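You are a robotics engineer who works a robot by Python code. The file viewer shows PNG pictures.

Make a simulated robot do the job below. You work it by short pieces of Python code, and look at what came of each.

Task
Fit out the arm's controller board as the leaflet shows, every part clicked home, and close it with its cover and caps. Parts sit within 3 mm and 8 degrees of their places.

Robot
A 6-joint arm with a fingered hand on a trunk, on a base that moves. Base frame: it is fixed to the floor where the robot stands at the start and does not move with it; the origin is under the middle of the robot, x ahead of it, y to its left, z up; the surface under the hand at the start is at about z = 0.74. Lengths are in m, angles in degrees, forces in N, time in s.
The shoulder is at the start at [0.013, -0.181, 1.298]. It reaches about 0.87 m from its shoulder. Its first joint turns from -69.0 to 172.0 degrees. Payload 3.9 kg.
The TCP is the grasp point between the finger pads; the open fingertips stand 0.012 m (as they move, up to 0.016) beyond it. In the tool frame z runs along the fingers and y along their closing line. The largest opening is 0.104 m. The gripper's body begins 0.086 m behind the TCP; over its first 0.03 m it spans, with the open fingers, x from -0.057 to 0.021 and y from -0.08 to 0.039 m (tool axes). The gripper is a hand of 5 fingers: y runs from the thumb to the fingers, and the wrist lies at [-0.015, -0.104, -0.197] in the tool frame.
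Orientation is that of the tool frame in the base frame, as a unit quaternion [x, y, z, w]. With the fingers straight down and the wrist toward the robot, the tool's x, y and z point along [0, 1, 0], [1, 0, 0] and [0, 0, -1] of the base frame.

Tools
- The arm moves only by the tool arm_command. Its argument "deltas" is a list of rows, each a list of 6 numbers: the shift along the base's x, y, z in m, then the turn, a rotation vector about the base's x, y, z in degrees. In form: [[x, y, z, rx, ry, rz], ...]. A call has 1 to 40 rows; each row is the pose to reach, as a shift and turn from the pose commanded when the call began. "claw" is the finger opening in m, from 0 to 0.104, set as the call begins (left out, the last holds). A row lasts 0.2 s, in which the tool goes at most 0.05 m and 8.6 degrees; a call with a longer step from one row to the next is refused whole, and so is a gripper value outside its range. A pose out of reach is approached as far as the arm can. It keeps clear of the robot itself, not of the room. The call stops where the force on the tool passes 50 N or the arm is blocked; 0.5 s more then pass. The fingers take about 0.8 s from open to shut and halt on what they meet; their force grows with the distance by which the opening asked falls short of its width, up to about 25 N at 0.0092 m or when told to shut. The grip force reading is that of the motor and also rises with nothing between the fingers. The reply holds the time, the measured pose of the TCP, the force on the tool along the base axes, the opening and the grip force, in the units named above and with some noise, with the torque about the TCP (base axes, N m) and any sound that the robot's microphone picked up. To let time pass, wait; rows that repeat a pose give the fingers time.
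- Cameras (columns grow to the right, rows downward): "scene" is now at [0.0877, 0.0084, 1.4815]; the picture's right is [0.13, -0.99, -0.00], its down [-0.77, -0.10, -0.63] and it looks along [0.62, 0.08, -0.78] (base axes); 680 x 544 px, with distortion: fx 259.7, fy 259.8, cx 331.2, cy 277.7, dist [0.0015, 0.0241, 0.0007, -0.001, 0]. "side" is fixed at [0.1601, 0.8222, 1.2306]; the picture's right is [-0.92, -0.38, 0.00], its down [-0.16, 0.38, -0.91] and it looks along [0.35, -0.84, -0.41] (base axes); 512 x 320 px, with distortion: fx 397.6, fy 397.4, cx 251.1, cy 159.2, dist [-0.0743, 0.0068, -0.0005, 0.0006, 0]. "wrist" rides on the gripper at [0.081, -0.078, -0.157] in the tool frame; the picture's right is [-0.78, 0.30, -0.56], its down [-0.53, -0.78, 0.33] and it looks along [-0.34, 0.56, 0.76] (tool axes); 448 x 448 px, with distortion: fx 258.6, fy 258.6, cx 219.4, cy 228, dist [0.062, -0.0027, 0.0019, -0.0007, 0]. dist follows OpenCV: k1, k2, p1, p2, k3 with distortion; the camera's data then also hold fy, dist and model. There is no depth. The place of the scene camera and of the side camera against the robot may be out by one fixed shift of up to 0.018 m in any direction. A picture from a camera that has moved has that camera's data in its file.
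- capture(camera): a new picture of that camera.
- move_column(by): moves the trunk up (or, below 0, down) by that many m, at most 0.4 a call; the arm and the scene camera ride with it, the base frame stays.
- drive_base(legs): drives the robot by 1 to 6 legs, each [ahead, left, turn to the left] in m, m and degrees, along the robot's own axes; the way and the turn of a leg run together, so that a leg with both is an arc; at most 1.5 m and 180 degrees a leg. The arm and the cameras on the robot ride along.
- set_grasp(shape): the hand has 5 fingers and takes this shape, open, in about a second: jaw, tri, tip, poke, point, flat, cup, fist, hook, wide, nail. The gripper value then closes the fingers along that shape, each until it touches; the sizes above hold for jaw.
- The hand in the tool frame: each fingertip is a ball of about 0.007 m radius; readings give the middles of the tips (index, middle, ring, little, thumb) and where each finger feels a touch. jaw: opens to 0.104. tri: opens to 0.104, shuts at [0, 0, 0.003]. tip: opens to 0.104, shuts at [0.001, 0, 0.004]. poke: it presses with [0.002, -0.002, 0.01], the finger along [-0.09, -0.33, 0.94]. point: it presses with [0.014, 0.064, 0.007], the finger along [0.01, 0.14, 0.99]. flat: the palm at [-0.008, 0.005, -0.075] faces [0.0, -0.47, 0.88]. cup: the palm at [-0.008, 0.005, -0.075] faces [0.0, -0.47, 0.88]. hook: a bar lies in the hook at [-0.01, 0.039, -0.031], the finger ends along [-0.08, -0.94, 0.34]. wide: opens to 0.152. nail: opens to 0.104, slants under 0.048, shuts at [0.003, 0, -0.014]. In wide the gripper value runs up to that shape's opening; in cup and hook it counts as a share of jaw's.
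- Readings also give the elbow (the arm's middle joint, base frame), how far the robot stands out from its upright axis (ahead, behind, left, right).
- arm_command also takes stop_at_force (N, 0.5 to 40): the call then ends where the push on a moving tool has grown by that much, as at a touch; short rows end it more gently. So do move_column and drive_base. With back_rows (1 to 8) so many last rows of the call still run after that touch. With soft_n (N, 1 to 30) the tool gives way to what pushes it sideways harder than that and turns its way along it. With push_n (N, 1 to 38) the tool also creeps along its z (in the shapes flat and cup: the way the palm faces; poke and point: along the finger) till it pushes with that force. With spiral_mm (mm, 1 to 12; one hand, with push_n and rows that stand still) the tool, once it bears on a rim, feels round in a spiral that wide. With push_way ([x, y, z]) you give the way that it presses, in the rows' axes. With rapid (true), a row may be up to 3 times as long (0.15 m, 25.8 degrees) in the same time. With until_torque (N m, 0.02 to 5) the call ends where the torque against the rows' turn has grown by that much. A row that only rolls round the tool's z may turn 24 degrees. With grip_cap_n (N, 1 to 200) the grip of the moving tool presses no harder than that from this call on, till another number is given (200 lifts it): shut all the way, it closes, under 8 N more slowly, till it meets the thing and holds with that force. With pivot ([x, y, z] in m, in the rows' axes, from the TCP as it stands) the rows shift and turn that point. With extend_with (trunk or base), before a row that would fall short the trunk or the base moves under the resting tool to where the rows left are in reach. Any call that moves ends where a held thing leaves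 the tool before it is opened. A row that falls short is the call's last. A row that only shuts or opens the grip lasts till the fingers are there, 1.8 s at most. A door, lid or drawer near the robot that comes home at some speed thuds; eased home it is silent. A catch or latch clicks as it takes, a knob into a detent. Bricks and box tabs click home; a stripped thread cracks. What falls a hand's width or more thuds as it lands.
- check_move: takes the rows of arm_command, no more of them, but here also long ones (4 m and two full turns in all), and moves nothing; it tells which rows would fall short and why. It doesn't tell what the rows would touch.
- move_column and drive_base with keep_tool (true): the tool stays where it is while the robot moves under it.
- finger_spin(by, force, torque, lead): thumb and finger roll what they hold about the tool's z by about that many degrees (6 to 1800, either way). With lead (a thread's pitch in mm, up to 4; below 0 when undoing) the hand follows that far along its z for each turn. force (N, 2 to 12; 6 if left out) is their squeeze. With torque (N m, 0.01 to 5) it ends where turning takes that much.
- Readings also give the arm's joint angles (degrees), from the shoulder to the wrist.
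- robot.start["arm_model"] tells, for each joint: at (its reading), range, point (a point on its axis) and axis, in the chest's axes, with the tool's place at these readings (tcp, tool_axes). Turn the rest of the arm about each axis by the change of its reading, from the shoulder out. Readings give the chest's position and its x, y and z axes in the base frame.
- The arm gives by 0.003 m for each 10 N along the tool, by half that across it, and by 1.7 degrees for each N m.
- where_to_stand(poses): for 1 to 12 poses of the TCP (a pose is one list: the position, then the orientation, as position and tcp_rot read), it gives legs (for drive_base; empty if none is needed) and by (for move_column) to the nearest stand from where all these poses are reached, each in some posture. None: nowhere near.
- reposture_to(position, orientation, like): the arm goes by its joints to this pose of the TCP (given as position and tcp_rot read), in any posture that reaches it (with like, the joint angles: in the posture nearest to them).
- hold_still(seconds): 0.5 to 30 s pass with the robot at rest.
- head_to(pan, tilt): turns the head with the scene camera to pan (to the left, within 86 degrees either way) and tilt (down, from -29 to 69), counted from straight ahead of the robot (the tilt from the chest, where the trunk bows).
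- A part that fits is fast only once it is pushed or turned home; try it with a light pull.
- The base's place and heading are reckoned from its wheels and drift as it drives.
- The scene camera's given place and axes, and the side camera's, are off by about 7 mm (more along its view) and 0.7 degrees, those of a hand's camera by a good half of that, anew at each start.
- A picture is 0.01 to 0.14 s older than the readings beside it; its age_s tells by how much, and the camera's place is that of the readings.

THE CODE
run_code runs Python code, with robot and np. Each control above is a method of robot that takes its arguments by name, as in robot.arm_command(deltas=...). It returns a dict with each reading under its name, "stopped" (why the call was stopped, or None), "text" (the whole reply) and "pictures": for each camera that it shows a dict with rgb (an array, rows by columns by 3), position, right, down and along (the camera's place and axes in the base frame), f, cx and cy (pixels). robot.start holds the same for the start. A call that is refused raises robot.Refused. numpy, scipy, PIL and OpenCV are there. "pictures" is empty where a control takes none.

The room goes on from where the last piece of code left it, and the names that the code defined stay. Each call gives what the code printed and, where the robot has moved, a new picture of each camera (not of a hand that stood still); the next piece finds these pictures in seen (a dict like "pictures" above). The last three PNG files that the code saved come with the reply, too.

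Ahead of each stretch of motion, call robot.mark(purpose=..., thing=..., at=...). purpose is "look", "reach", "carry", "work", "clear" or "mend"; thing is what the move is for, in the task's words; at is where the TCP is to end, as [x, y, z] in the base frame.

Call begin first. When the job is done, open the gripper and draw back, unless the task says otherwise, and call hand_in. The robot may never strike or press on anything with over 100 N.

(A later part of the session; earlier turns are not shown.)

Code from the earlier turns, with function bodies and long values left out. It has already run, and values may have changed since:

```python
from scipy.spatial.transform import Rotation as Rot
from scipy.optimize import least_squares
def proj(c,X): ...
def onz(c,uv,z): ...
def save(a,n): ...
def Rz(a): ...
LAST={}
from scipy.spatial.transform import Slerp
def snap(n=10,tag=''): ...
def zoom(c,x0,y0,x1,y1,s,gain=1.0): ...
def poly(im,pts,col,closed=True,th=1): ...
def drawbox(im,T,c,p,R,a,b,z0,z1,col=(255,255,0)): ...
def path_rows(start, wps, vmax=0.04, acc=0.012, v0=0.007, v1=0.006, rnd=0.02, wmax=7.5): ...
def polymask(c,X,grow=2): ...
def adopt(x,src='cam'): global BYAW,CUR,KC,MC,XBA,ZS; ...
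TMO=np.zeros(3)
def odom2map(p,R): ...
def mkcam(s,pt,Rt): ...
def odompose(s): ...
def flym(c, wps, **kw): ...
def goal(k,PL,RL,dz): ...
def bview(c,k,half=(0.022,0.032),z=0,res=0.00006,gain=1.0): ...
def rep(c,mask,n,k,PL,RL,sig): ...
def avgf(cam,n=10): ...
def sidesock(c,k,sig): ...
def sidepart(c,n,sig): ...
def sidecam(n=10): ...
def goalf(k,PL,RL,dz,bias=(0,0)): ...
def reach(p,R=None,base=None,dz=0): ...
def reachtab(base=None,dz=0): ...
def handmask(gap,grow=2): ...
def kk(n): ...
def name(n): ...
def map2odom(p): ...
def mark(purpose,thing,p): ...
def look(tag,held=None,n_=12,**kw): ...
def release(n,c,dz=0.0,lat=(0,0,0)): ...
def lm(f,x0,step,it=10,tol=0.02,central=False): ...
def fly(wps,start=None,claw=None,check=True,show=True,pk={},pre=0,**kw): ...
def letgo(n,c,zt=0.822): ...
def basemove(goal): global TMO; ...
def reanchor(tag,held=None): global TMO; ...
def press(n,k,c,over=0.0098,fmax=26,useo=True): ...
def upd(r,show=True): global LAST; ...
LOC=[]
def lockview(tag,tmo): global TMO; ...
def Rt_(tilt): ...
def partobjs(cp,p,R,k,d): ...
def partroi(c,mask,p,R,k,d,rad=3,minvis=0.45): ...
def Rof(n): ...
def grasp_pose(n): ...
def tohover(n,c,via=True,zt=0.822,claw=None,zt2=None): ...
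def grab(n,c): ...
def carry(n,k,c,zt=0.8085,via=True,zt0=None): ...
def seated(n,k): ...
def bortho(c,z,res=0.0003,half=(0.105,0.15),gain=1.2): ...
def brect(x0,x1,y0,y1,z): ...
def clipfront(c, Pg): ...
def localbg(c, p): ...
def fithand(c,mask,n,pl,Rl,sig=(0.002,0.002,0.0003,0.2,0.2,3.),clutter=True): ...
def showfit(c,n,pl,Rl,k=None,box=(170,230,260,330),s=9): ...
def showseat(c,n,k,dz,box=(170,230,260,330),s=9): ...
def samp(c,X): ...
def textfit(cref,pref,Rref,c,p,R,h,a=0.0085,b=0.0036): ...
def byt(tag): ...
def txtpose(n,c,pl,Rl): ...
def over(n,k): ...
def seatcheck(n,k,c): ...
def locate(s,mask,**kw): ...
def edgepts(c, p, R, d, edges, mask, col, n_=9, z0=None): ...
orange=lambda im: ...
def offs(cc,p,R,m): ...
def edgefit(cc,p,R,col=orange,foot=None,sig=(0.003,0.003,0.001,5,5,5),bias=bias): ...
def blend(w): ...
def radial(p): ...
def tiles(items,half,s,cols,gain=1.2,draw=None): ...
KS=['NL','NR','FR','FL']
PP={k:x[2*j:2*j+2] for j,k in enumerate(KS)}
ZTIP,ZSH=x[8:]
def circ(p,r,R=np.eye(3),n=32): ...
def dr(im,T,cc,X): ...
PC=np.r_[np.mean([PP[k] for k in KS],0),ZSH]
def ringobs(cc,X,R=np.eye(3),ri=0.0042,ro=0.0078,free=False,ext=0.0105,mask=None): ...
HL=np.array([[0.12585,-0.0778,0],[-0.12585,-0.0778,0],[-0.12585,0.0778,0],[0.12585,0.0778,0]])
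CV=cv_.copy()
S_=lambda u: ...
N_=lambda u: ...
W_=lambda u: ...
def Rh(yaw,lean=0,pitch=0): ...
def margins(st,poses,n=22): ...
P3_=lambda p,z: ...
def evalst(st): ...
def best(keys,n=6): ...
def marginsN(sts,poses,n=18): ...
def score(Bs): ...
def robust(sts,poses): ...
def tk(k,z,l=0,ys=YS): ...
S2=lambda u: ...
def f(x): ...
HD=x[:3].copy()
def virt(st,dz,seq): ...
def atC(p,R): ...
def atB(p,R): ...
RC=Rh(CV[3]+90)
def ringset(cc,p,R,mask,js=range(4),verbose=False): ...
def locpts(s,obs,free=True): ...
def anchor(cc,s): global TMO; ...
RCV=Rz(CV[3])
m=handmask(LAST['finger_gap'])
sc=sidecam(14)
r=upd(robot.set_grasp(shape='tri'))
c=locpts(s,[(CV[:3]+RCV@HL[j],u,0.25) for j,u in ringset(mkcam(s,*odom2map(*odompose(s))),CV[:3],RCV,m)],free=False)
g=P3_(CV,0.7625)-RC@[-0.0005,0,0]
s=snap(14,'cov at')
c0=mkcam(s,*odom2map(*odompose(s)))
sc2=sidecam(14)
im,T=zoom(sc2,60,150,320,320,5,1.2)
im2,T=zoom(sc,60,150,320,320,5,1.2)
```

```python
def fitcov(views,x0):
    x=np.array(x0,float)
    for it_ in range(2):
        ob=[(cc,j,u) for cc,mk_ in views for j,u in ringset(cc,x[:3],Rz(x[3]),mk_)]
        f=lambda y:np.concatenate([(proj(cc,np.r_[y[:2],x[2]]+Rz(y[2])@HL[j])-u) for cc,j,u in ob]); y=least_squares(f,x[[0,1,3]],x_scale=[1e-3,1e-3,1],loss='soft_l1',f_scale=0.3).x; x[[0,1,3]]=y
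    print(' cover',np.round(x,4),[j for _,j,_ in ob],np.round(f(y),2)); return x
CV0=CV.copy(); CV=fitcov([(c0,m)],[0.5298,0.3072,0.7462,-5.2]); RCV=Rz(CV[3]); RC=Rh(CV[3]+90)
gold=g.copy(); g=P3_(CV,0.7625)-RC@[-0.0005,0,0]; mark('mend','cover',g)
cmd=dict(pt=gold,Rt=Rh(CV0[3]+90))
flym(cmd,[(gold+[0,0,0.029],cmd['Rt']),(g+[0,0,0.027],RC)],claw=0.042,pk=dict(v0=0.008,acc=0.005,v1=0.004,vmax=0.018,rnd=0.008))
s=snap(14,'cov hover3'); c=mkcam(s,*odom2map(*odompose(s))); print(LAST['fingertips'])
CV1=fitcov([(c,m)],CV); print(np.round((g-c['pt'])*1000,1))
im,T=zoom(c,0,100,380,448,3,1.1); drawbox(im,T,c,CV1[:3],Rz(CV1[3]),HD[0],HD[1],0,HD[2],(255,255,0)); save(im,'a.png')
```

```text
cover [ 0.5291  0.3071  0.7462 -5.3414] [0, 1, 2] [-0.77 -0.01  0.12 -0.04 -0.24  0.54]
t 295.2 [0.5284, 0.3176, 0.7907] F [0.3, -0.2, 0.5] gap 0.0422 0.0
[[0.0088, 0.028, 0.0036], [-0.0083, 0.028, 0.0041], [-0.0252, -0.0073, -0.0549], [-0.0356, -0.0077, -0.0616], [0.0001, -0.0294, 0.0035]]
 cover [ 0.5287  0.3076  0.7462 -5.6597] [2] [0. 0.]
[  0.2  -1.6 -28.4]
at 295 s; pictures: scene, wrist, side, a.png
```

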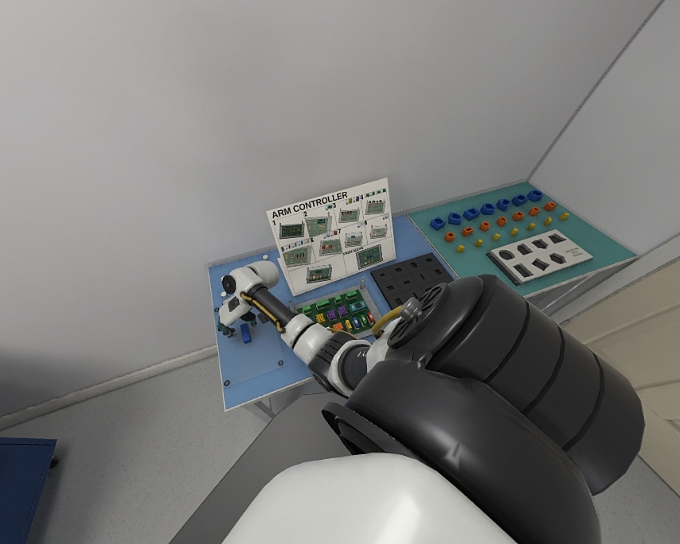

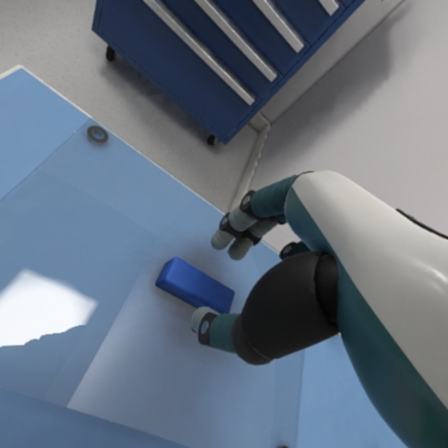

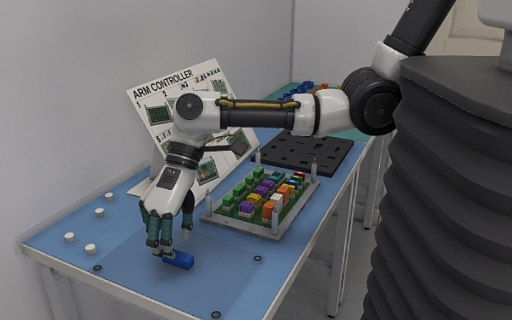

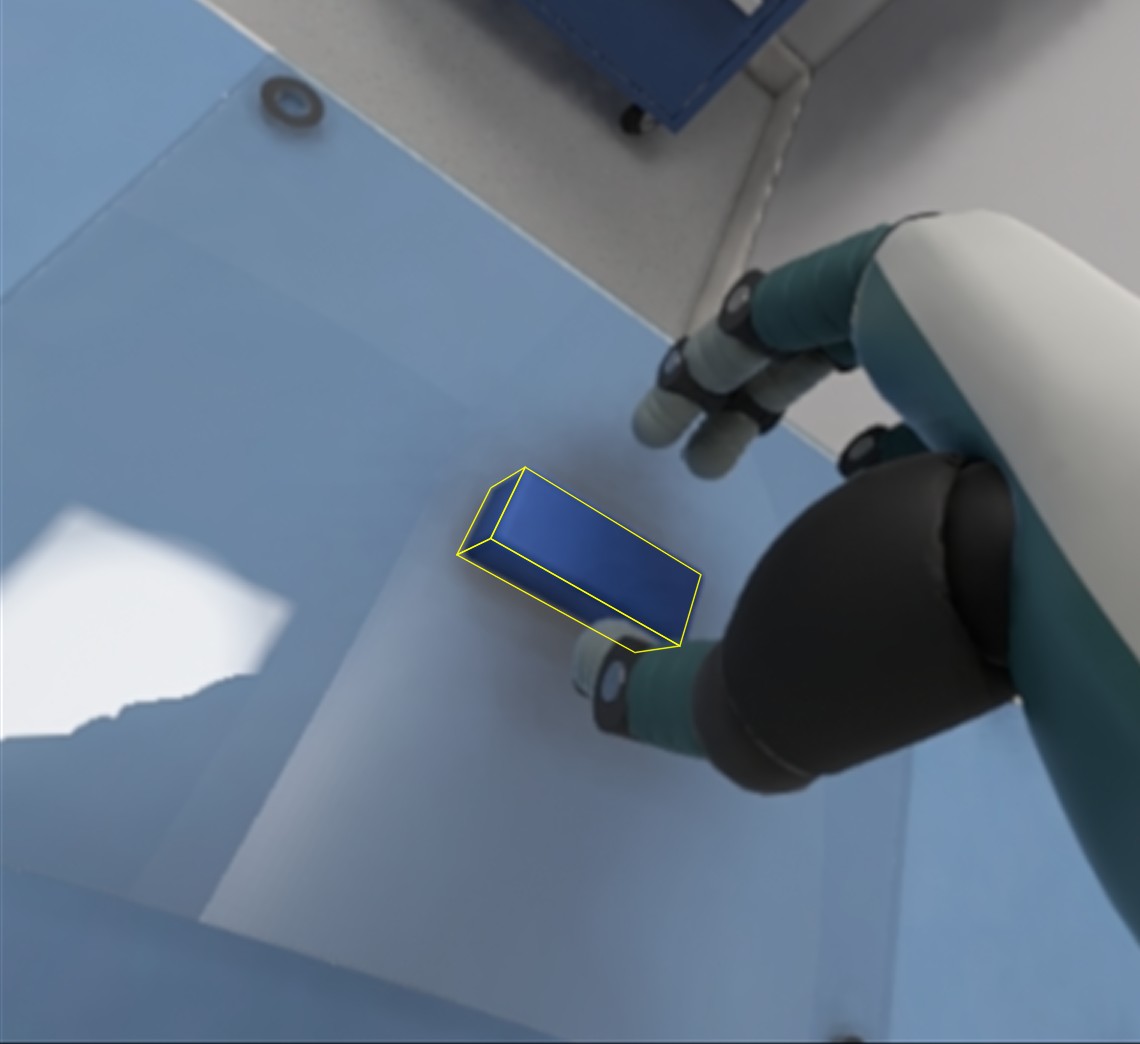

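```python
CV[:2]=(CV[:2]+CV1[:2])/2; g=P3_(CV,0.7625)-RC@[0,-0.0004,0]; mark('reach','cover',g)
r=flym(c,[(g,RC)],pk=dict(v0=0.005,acc=0.002,v1=0.003,vmax=0.005),stop_at_force=4)
if not r['stopped'] and abs(r['force'][2])<3:
    r=upd(robot.arm_command(deltas=[[0.]*6],claw=0.0)); print(r['fingertips'])
s=snap(14,'cov closed'); c=mkcam(s,*odom2map(*odompose(s))); print(np.round((g-c['pt'])*1000,1))
ob=ringset(c,CV[:3],RCV,m,verbose=True)
im,T=zoom(c,0,80,380,448,3,1.1); drawbox(im,T,c,CV[:3],Rz(CV[3]),HD[0],HD[1],0,HD[2],(255,255,0)); save(im,'a.png')
```

```text
t 296.9 [0.5301, 0.3162, 0.7603] F [0.4, 0.0, 0.6] gap 0.0422 0.2
t 298.6 [0.5299, 0.3159, 0.7601] F [0.5, -0.2, -0.9] gap 0.0159 25.0 mean force: [0.01, 0.01, 0.18] touch: [[0.008, 0.0112, 0.0047], [-0.0102, 0.0109, 0.0036], -, -, [-0.0001, -0.0106, 0.0033]]
[[0.0088, 0.0154, 0.004], [-0.0082, 0.0156, 0.0032], [-0.0259, -0.0072, -0.0608], [-0.0356, -0.0073, -0.0664], [0.0003, -0.0162, 0.0033]]
[-0.1  0.5  1.8]
  ring 2 [103.9 108. ] [ 0.96 -0.35] 12.8
at 299 s; pictures: scene, wrist, side, a.png
```

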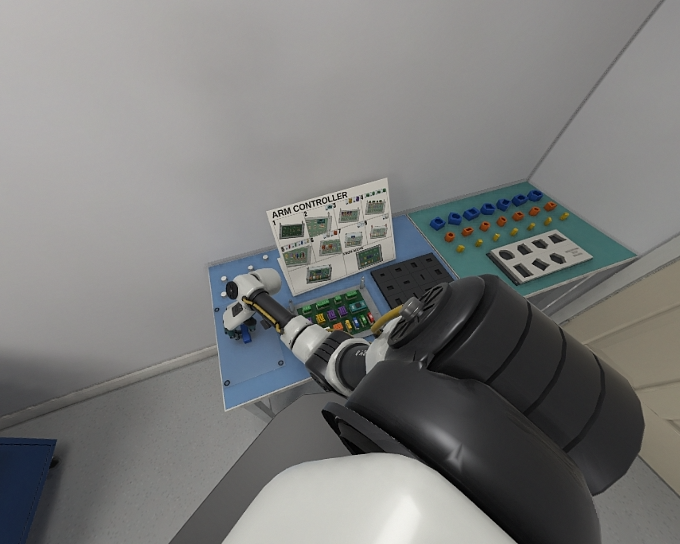

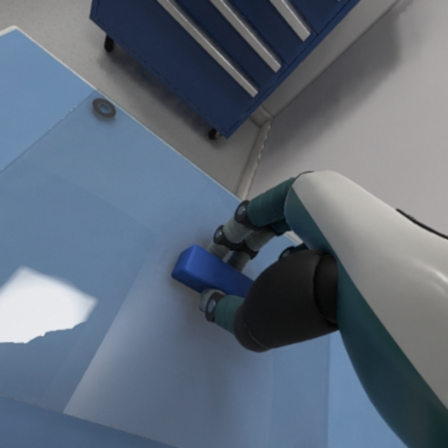

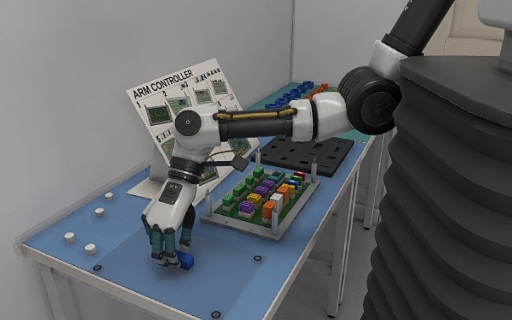

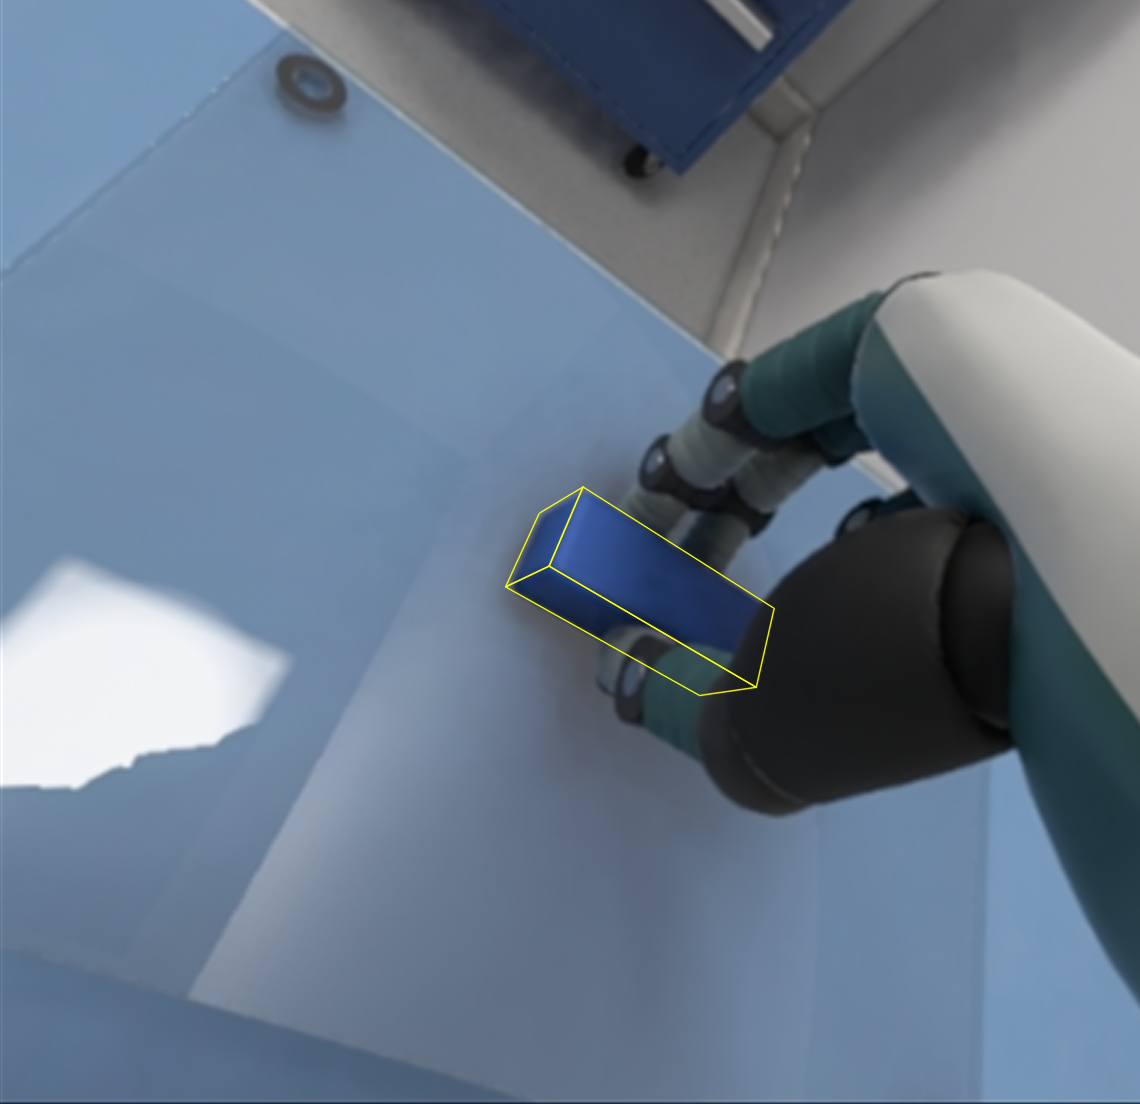

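```python
blue=lambda im:(im[...,2]-im[...,0])/(im.sum(-1)+15)*600
EDH=[((-1,1,1),(1,1,1)),((-1,1,0),(-1,-1,0)),((-1,-1,0),(1,-1,0)),((-1,1,0),(-1,1,1))]
def handleobs(cc,p,R,mask):
    return [e for e in edgepts(cc,p,R,list(HD)+[0.],EDH,mask,blue,n_=13)]
mh=handmask(0.0159,grow=3)|polymask(c,[c['pt']+c['Rt']@np.array([x_,y_,z_]) for x_ in (-0.018,0.017) for y_ in (0.011,0.03) for z_ in (-0.02,0.01)],1) if False else handmask(0.0159,grow=3)
E=handleobs(c,CV[:3],RCV,mh); print([(k,np.round([e[3] for e in E if e[4]==k],1)) for k in EDH])
hv2=[x for x in LOC if x['tag']=='cov hover'][-1]; E=handleobs(hv2,CV0[:3],Rz(CV0[3]),None); print([(k,np.round(np.median([e[3] for e in E if e[4]==k]),2)) for k in EDH])
COVC=c; PLc=c['Rt'].T@(CV[:3]+RCV@[0.0007,-0.0001,0]-c['pt']); RLc=c['Rt'].T@RCV; print(np.round(PLc*1000,1))
RCOV=Rz(BYAW-90); TH=0.004
def covgoal(PL,RL,dz): R=RCOV@RL.T; return PC+[0,0,TH+dz]-R@PL,R
gh,Rg=covgoal(PLc,RLc,0.027); print(gh); mark('carry','cover',gh-[0,0,0.027])
p=c['pt']; Rm=Slerp([0,1],Rot.from_matrix([c['Rt'],Rg]))(0.5).as_matrix()
w=[([p[0],p[1],0.866],c['Rt']),([0.462,0.195,0.868],Rm),([gh[0],gh[1],0.866],Rg),(gh,Rg)]
flym(c,w,pk=dict(v0=0.005,acc=0.007,v1=0.003,vmax=0.03,wmax=7.0,rnd=0.03)); print(LAST['fingertips'],LAST['wrist_torque'])
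```

```text
[(((-1, 1, 1), (1, 1, 1)), array([-0.2, -0.4, -0.5, -0.4, -1.1], dtype=float32)), (((-1, 1, 0), (-1, -1, 0)), array([-1.5, -1.5, -1.6, -1.7, -1.7, -1.6, -1.5, -1.6, -1.6, -1.7, -1.7, -1.6, -1.7], dtype=float32)), (((-1, -1, 0), (1, -1, 0)), array([-0.2, -0.4, -0.3, -0.4, -0.3], dtype=float32)), (((-1, 1, 0), (-1, 1, 1)), array([-1.4, -1.4, -1.3, -1.3, -1.3, -1.4, -1.4, -1.4, -1.4, -1.3, -1.3, -1.2, -1.2], dtype=float32))]
[(((-1, 1, 1), (1, 1, 1)), np.float32(0.21)), (((-1, 1, 0), (-1, -1, 0)), np.float32(-0.05)), (((-1, -1, 0), (1, -1, 0)), np.float32(-0.61)), (((-1, 1, 0), (-1, 1, 1)), np.float32(0.24))]
[-0.6 -0.  14.5]
[0.454  0.0273 0.8501]
t 303.3 [0.4592, 0.0343, 0.8506] F [0.0, -0.1, -2.3] gap 0.0151 25.1 touch: [[0.0067, 0.0105, 0.003], [-0.0089, 0.0113, 0.0034], -, -, [-0.0007, -0.0105, 0.0026]]
[[0.0073, 0.0153, 0.003], [-0.0082, 0.0156, 0.0032], [-0.0249, -0.005, -0.0659], [-0.0364, -0.0047, -0.0704], [0.0003, -0.0162, 0.0033]] [-0.01, 0.02, -0.02]
at 303 s; pictures: scene, wrist, side
```

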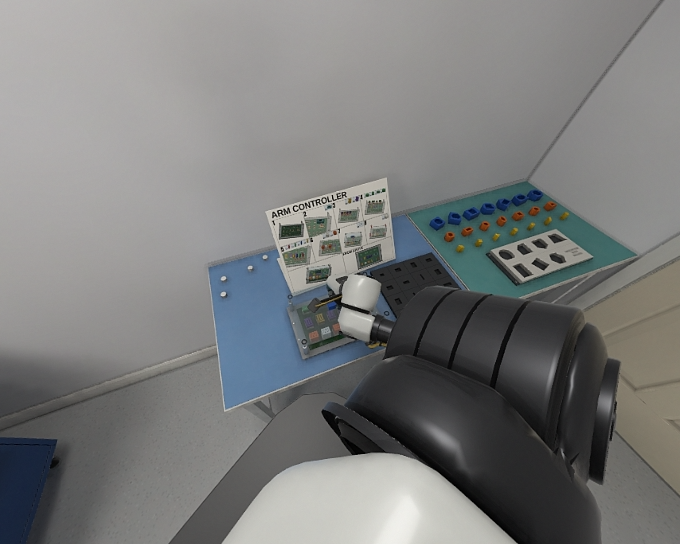

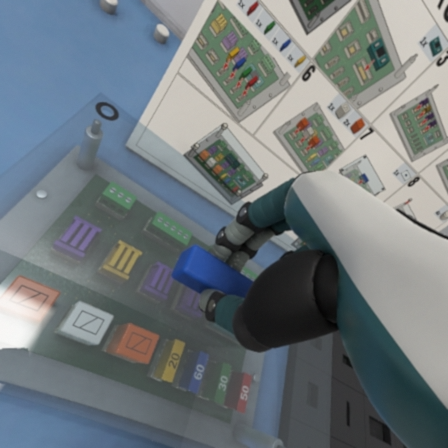

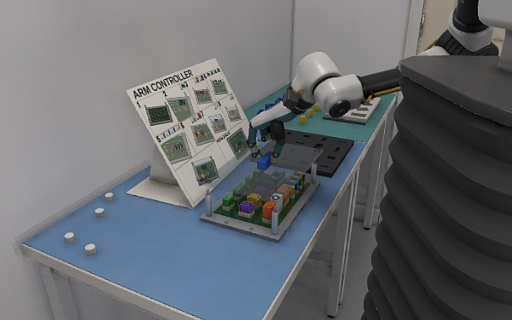

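```python
s=snap(16,'cov over'); c=locate(s,handmask(0.0159,grow=4),free=True,scene=False)
pc_=c['pt']+c['Rt']@PLc; Rc_=c['Rt']@RLc; print('predicted',np.round(Rz(-BYAW)@(pc_-PC)*1000,2),np.round(np.degrees(Rot.from_matrix(Rc_@RCOV.T).as_rotvec()),2))
ob=ringset(c,pc_,Rc_,mh,verbose=True)
E=handleobs(c,pc_,Rc_,mh); print([np.round(np.median([e[3] for e in E if e[4]==k]),2) for k in EDH])
sc=sidecam(24); sc['tag']='side'; sn=avgf('scene',24); sn['tag']='scene'
def drawcov(im,T,cc,p,R):
    for j in range(4): poly(im,T(proj(cc,circ(p+R@HL[j],0.008,R))),(255,0,0))
    for k in KS:
        for r_,z in ((0.006,ZSH),(0.0018,ZTIP)): poly(im,T(proj(cc,circ(np.r_[PP[k],z],r_))),(0,255,0))
im,T=zoom(sc,195,130,330,230,10,1.2); drawcov(im,T,sc,pc_,Rc_); save(im,'a.png')
im,T=zoom(c,60,80,150,180,8,1.1); drawcov(im,T,c,pc_,Rc_); im2,T=zoom(c,160,220,250,320,8,1.1); drawbox(im2,T,c,pc_,Rc_,HD[0],HD[1],0,HD[2],(255,255,0)); save(np.hstack([im,im2]),'b.png')
im,T=zoom(sn,275,270,390,365,10,1.1); save(im,'c.png')
```

```text
loc cov over tcp [0.4529 0.0258 0.8518] rot [-0.32  0.29 -0.32] corr [ 0.1 -0.5  0.9] [-0.15 -0.01 -0.04] nL 58 eL 0.05 nS 0 eS None
predicted [-0.95 -1.68 32.72] [-0.21  0.29 -0.13]
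  ring 2 [107.  110.8] [ 2.82 -0.61] 7.4
[np.float32(-0.75), np.float32(-0.71), np.float32(-0.04), np.float32(-0.59)]
at 303 s; pictures: a.png, b.png, c.png
```

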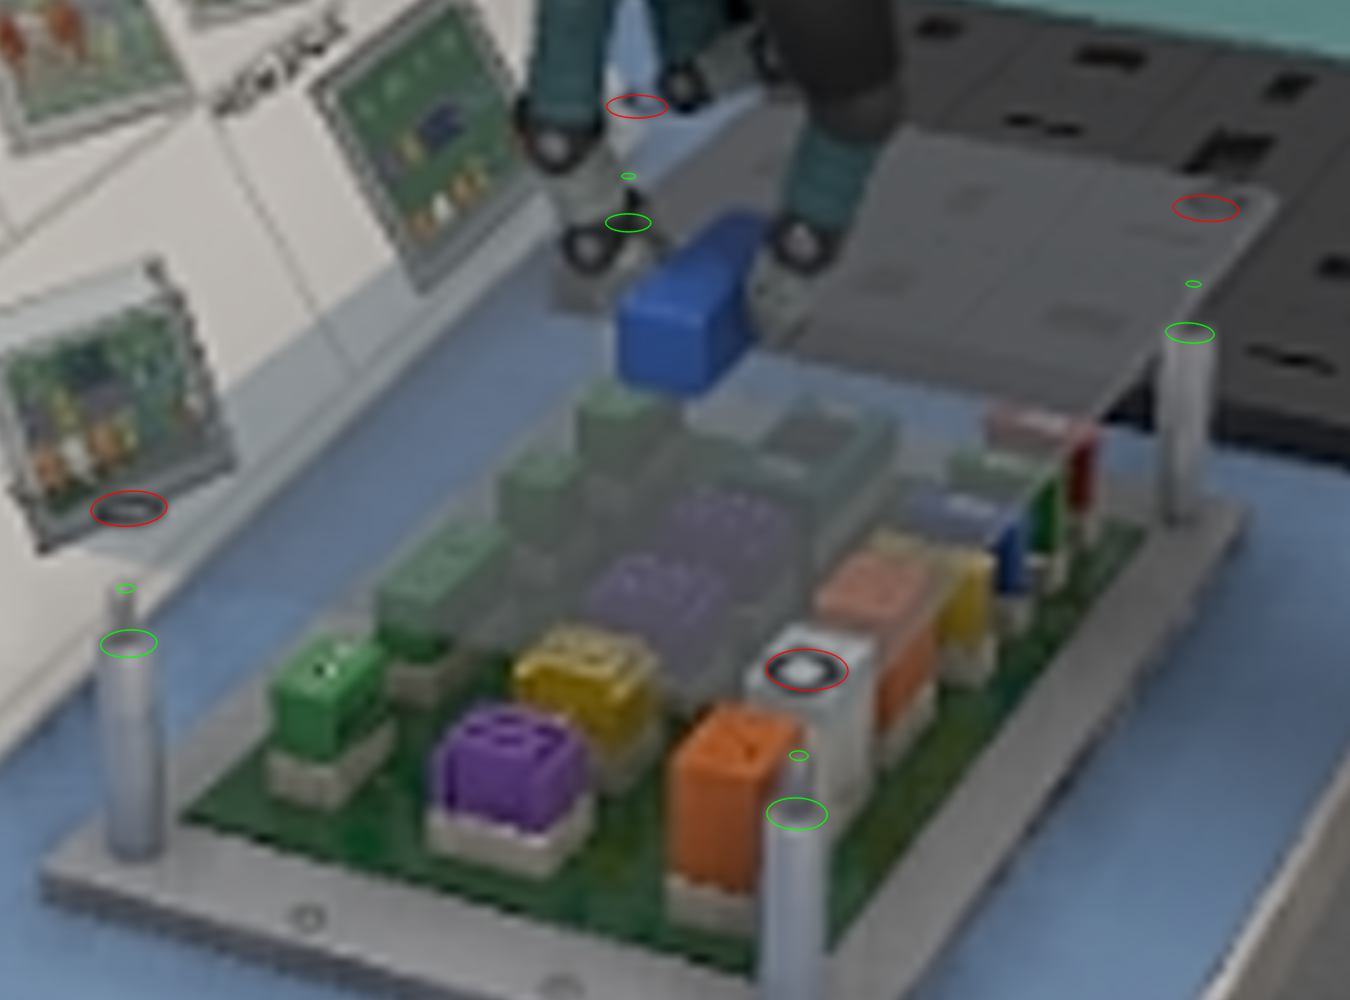

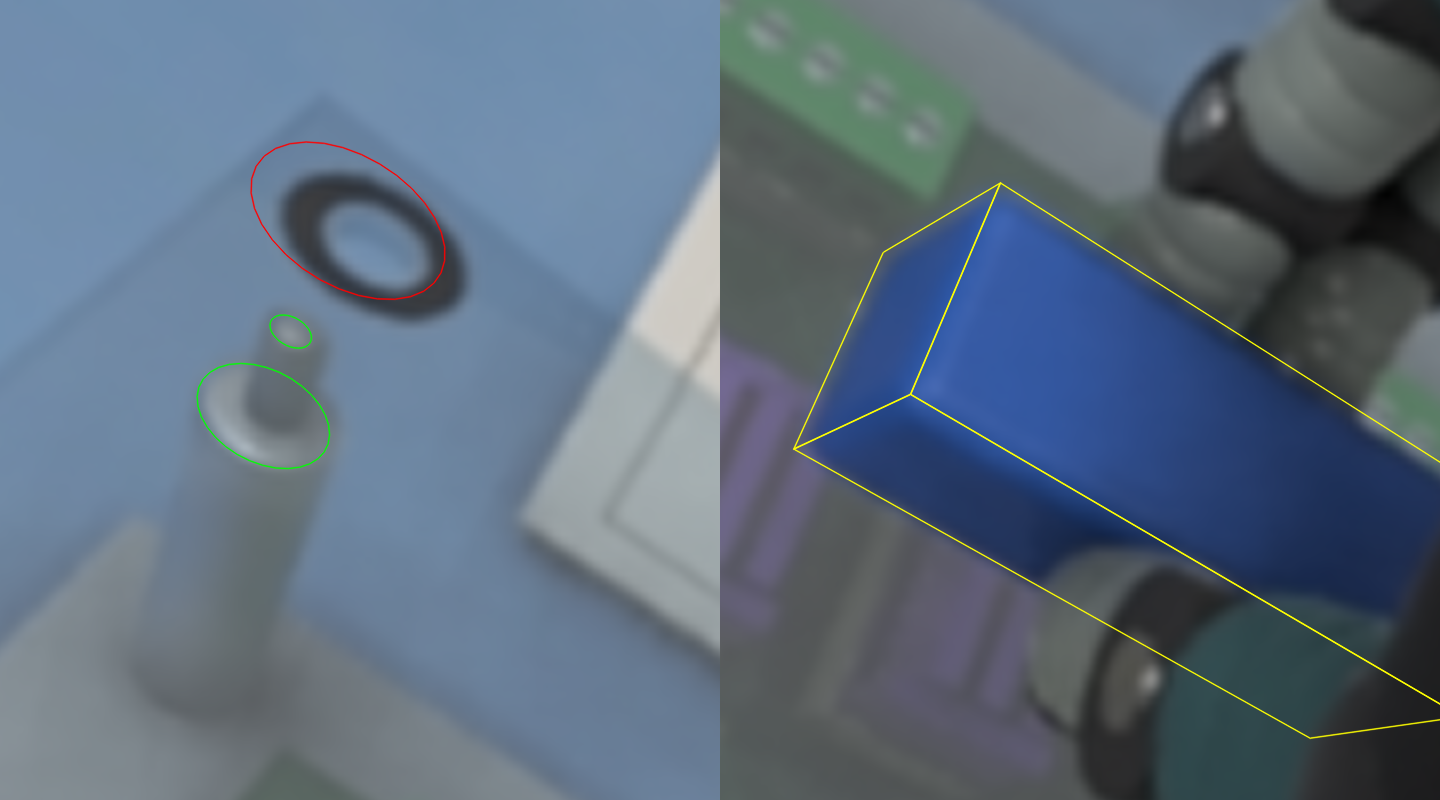

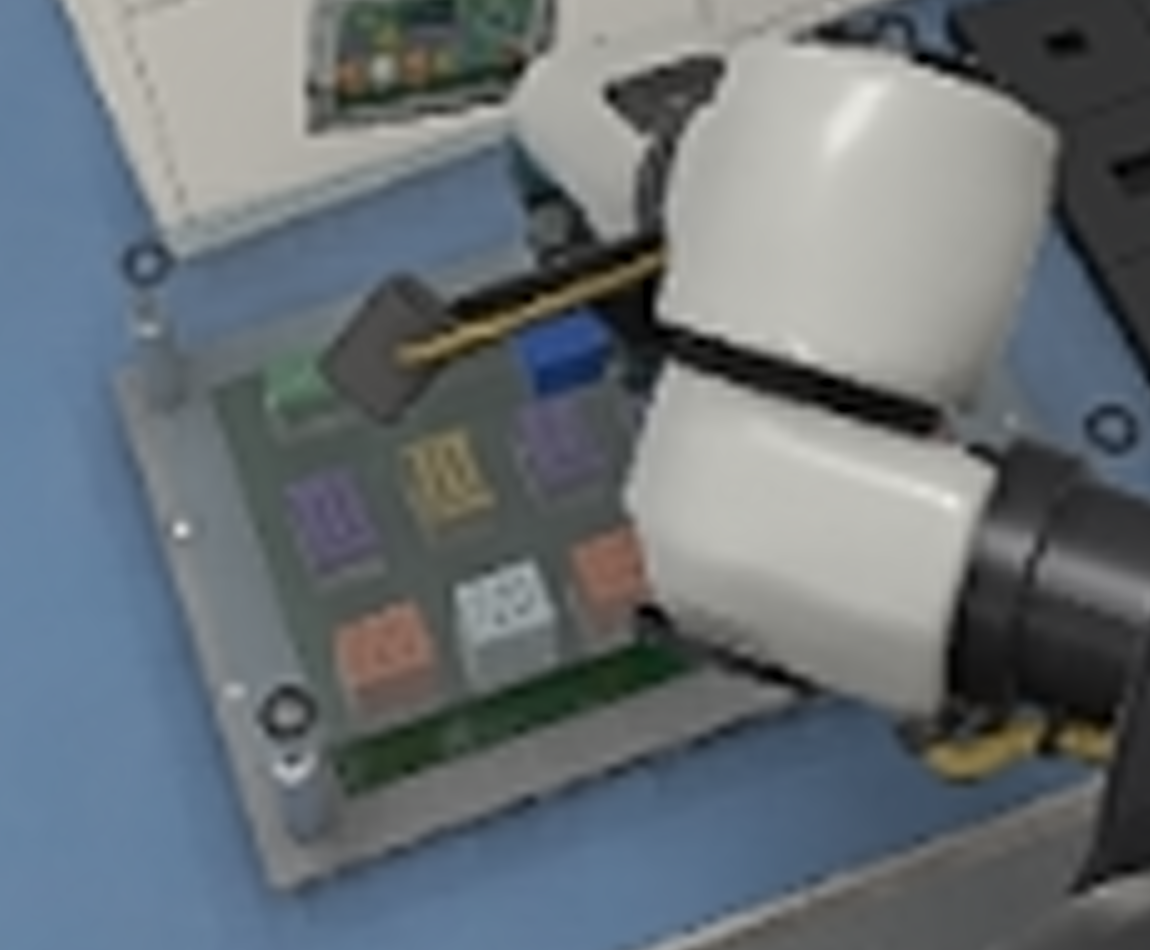

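```python
RK={2:'FL',1:'NL',0:'NR',3:'FR'}
for j in range(4): print(j,RK[j],np.round(PC+RCOV@HL[j]-np.r_[PP[RK[j]],ZSH],4))
# calibrate the scene camera on the leaflet and known points
sm=dict(sn); Q=Rz(TMO[2]); sm['position']=Q@sn['position']+[TMO[0],TMO[1],0]
for k in('right','down','along'): sm[k]=Q@sn[k]
im,T=zoom(sm,275,270,390,365,10,1.1); drawcov(im,T,sm,pc_,Rc_); save(im,'c.png')
ims=[]
for j in (2,1,0):
    X=pc_+Rc_@HL[j]-[0,0,0.02]; u=proj(sc,X); im,T=zoom(sc,u[0]-9,u[1]-16,u[0]+9,u[1]+16,28,1.2); drawcov(im,T,sc,pc_,Rc_); ims.append(im[:890,:500])
    o=ringobs(sc,pc_+Rc_@HL[j],Rc_,ri=0.0048,ro=0.0078); print('side ring',RK[j],np.round(o[0]-proj(sc,pc_+Rc_@HL[j]),2),round(o[2],1),np.round(o[3]))
save(np.hstack(ims),'a.png')
```

```text
0 NR [-0. -0.  0.]
1 NL [0.     0.0003 0.    ]
2 FL [ 0.0002 -0.0003  0.    ]
3 FR [-0.0002  0.0001  0.    ]
side ring FL [-2.98 -1.16] 24.9 [72. 99. 28.]
side ring NL [-0.5   0.23] 21.2 [145. 102.  26.]
side ring NR [ 1.22 -0.77] 7.1 [62. 69. 43.]
at 303 s; pictures: c.png, a.png
```

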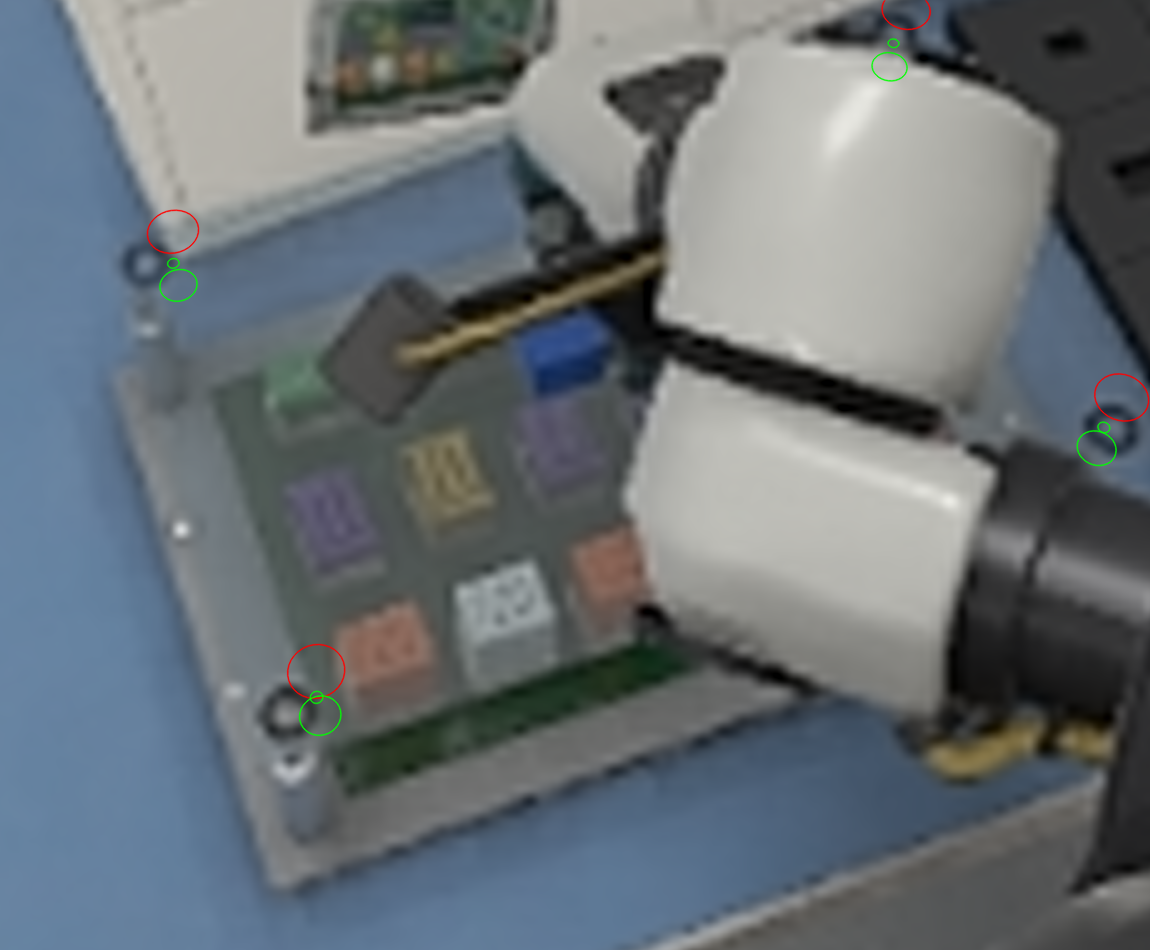

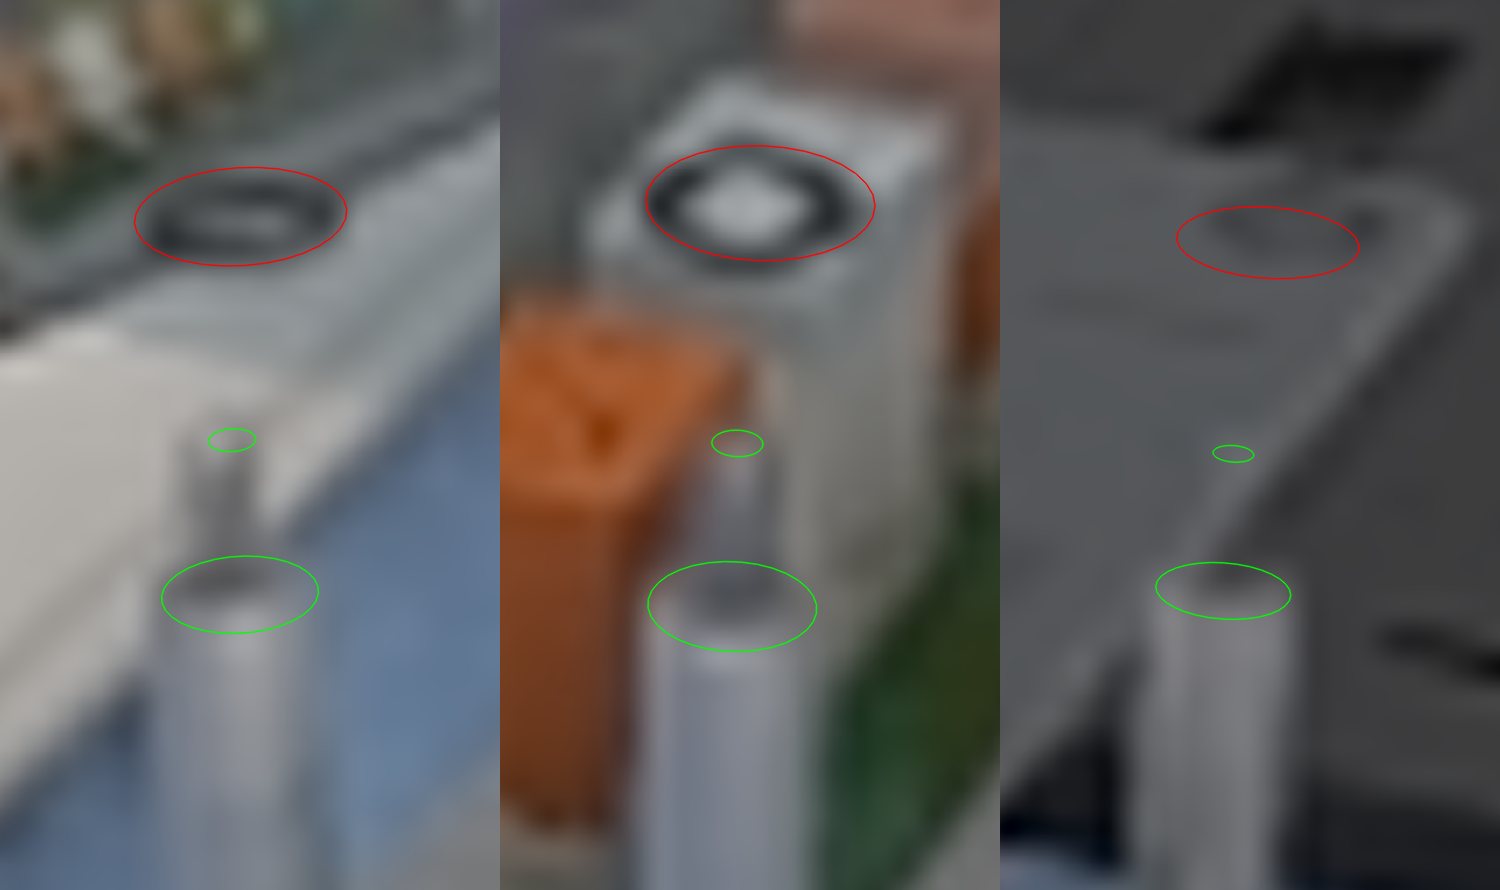

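```python
hb={EDH[0]:0.1,EDH[1]:-0.2,EDH[2]:-0.4,EDH[3]:0.1}
def covfit(c,p0,R0,sideobs):
    ob=ringset(c,p0+R0@[0.002,0,0],R0,mh,js=[2]); E=handleobs(c,p0,R0,mh); L=np.array([e[0] for e in E]); U=np.array([e[1] for e in E]); N=np.array([e[2] for e in E]); B=np.array([hb[e[4]] for e in E])
    piv=p0+[0,0,0.011]
    def pose(x): Q=Rot.from_rotvec(np.radians(x[3:])).as_matrix(); return piv+x[:3]+Q@(p0-piv),Q@R0
    def f(x):
        P_,R_=pose(x)
        return np.r_[np.concatenate([(proj(c,P_+R_@HL[j])-u)/0.3 for j,u in ob]),(((U-proj(c,P_+L@R_.T))*N).sum(1)-B)/0.35/3,np.concatenate([(proj(sc,P_+R_@HL[j])-u)/sg for j,u,sg in sideobs]+[[]]),x/np.array([0.0015,0.0015,0.0007,1.5,1.5,1.5])]
    s_=least_squares(f,np.zeros(6),x_scale=[1e-3]*3+[1]*3); P_,R_=pose(s_.x); Cv=np.linalg.inv(s_.jac.T@s_.jac)
    print(' x',np.round(s_.x*[1e3,1e3,1e3,1,1,1],2),'sd',np.round(np.sqrt(np.diag(Cv))*[1e3,1e3,1e3,1,1,1],2),'chi',round(2*s_.cost,1))
    print(' cover vs seat',np.round(Rz(-BYAW)@(P_-PC-[0,0,TH])*1000,2),np.round(np.degrees(Rot.from_matrix(Rz(-BYAW)@R_@RCOV.T@Rz(BYAW)).as_rotvec()),2))
    for j in range(4): print('  ',RK[j],np.round(Rz(-BYAW)@(P_+R_@HL[j]-np.r_[PP[RK[j]],ZSH+TH])*1000,1))
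    return P_,R_
so=[(j,proj(sc,pc_+Rc_@HL[j])+np.array(d_)/28,sg) for j,d_,sg in ((2,(10,4),0.25),(1,(-8,3),0.2),(0,(32,-17),0.6))]
covfit(c,pc_,Rc_,[]); Pc,Rcv=covfit(c,pc_,Rc_,so)
```

```text
x [-0.45 -0.41 -0.27 -0.81  0.47 -1.06] sd [0.36 0.29 0.64 0.86 1.03 0.2 ] chi 2.5
 cover vs seat [-1.43 -2.29 28.46] [-1.09  0.65 -1.19]
   NR [-4.  -0.7 31.7]
   NL [ 1.2 -0.5 26.9]
   FL [ 1.4 -4.2 25.2]
   FR [-4.3 -3.8 30. ]
 x [-0.61 -0.61 -0.13 -0.44  0.7  -0.89] sd [0.31 0.24 0.52 0.23 0.2  0.14] chi 14.7
 cover vs seat [-1.62 -2.45 28.6 ] [-0.75  0.92 -1.02]
   NR [-3.9 -1.1 31.5]
   NL [ 0.6 -0.8 28.2]
   FL [ 0.8 -4.1 25.7]
   FR [-4.1 -3.8 29. ]
at 303 s; pictures: none, as the robot has not moved
```

```python
PLc=c['Rt'].T@(Pc-c['pt']); RLc=c['Rt'].T@Rcv
gh,Rg=covgoal(PLc,RLc,0.0175); mark('carry','cover',gh-[0,0,0.0175])
flym(c,[(gh+[0,0,0.005],Rg),(gh,Rg)],pk=dict(v0=0.004,acc=0.001,v1=0.002,vmax=0.005,wmax=1.0,rnd=0.002))
s=snap(16,'cov low'); c=locate(s,handmask(0.0159,grow=4),free=True,scene=False); pc_=c['pt']+c['Rt']@PLc; Rc_=c['Rt']@RLc
print('predicted',np.round(Rz(-BYAW)@(pc_-PC-[0,0,TH])*1000,2),np.round(np.degrees(Rot.from_matrix(Rc_@RCOV.T).as_rotvec()),2))
covfit(c,pc_,Rc_,[])
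sc=sidecam(24); sc['tag']='side'; ims=[]
for j in (2,1,0):
    X=np.r_[PP[RK[j]],0.815]; u=proj(sc,X); im,T=zoom(sc,u[0]-9,u[1]-14,u[0]+9,u[1]+14,28,1.2); drawcov(im,T,sc,pc_,Rc_); ims.append(im[:780,:500])
save(np.hstack(ims),'a.png')
im,T=zoom(c,65,75,145,155,10,1.1); drawcov(im,T,c,pc_,Rc_); poly(im,T(proj(c,circ(np.r_[PP['FL'],(pc_+Rc_@HL[2])[2]],0.003))),(0,255,255)); save(im,'b.png')
```

```text
t 304.6 [0.4606, 0.0355, 0.8381] F [0.3, -0.4, -3.2] gap 0.0151 25.1 touch: [[0.0063, 0.0106, 0.0039], [-0.0092, 0.0105, 0.0034], -, -, [-0.0001, -0.0105, 0.0035]]
 loc cov low tcp [0.4538 0.0276 0.8396] rot [ 0.22 -1.05  0.69] corr [ 0.3 -0.4  0.7] [-0.12  0.05 -0.13] nL 54 eL 0.06 nS 0 eS None
predicted [-0.56 -0.39 16.33] [-0.11 -0.36 -0.  ]
 x [ 0.02 -0.04 -0.1  -0.06  0.1   0.36] sd [0.39 0.28 0.64 0.85 1.05 0.2 ] chi 2.0
 cover vs seat [-0.55 -0.44 16.22] [-0.14 -0.27  0.35]
   NR [ 0.2 -1.  16.2]
   NL [-1.3 -0.7 15.5]
   FL [-1.1 -0.2 16.3]
   FR [ 0.   0.1 16.9]
at 305 s; pictures: scene, wrist, side, a.png, b.png
```

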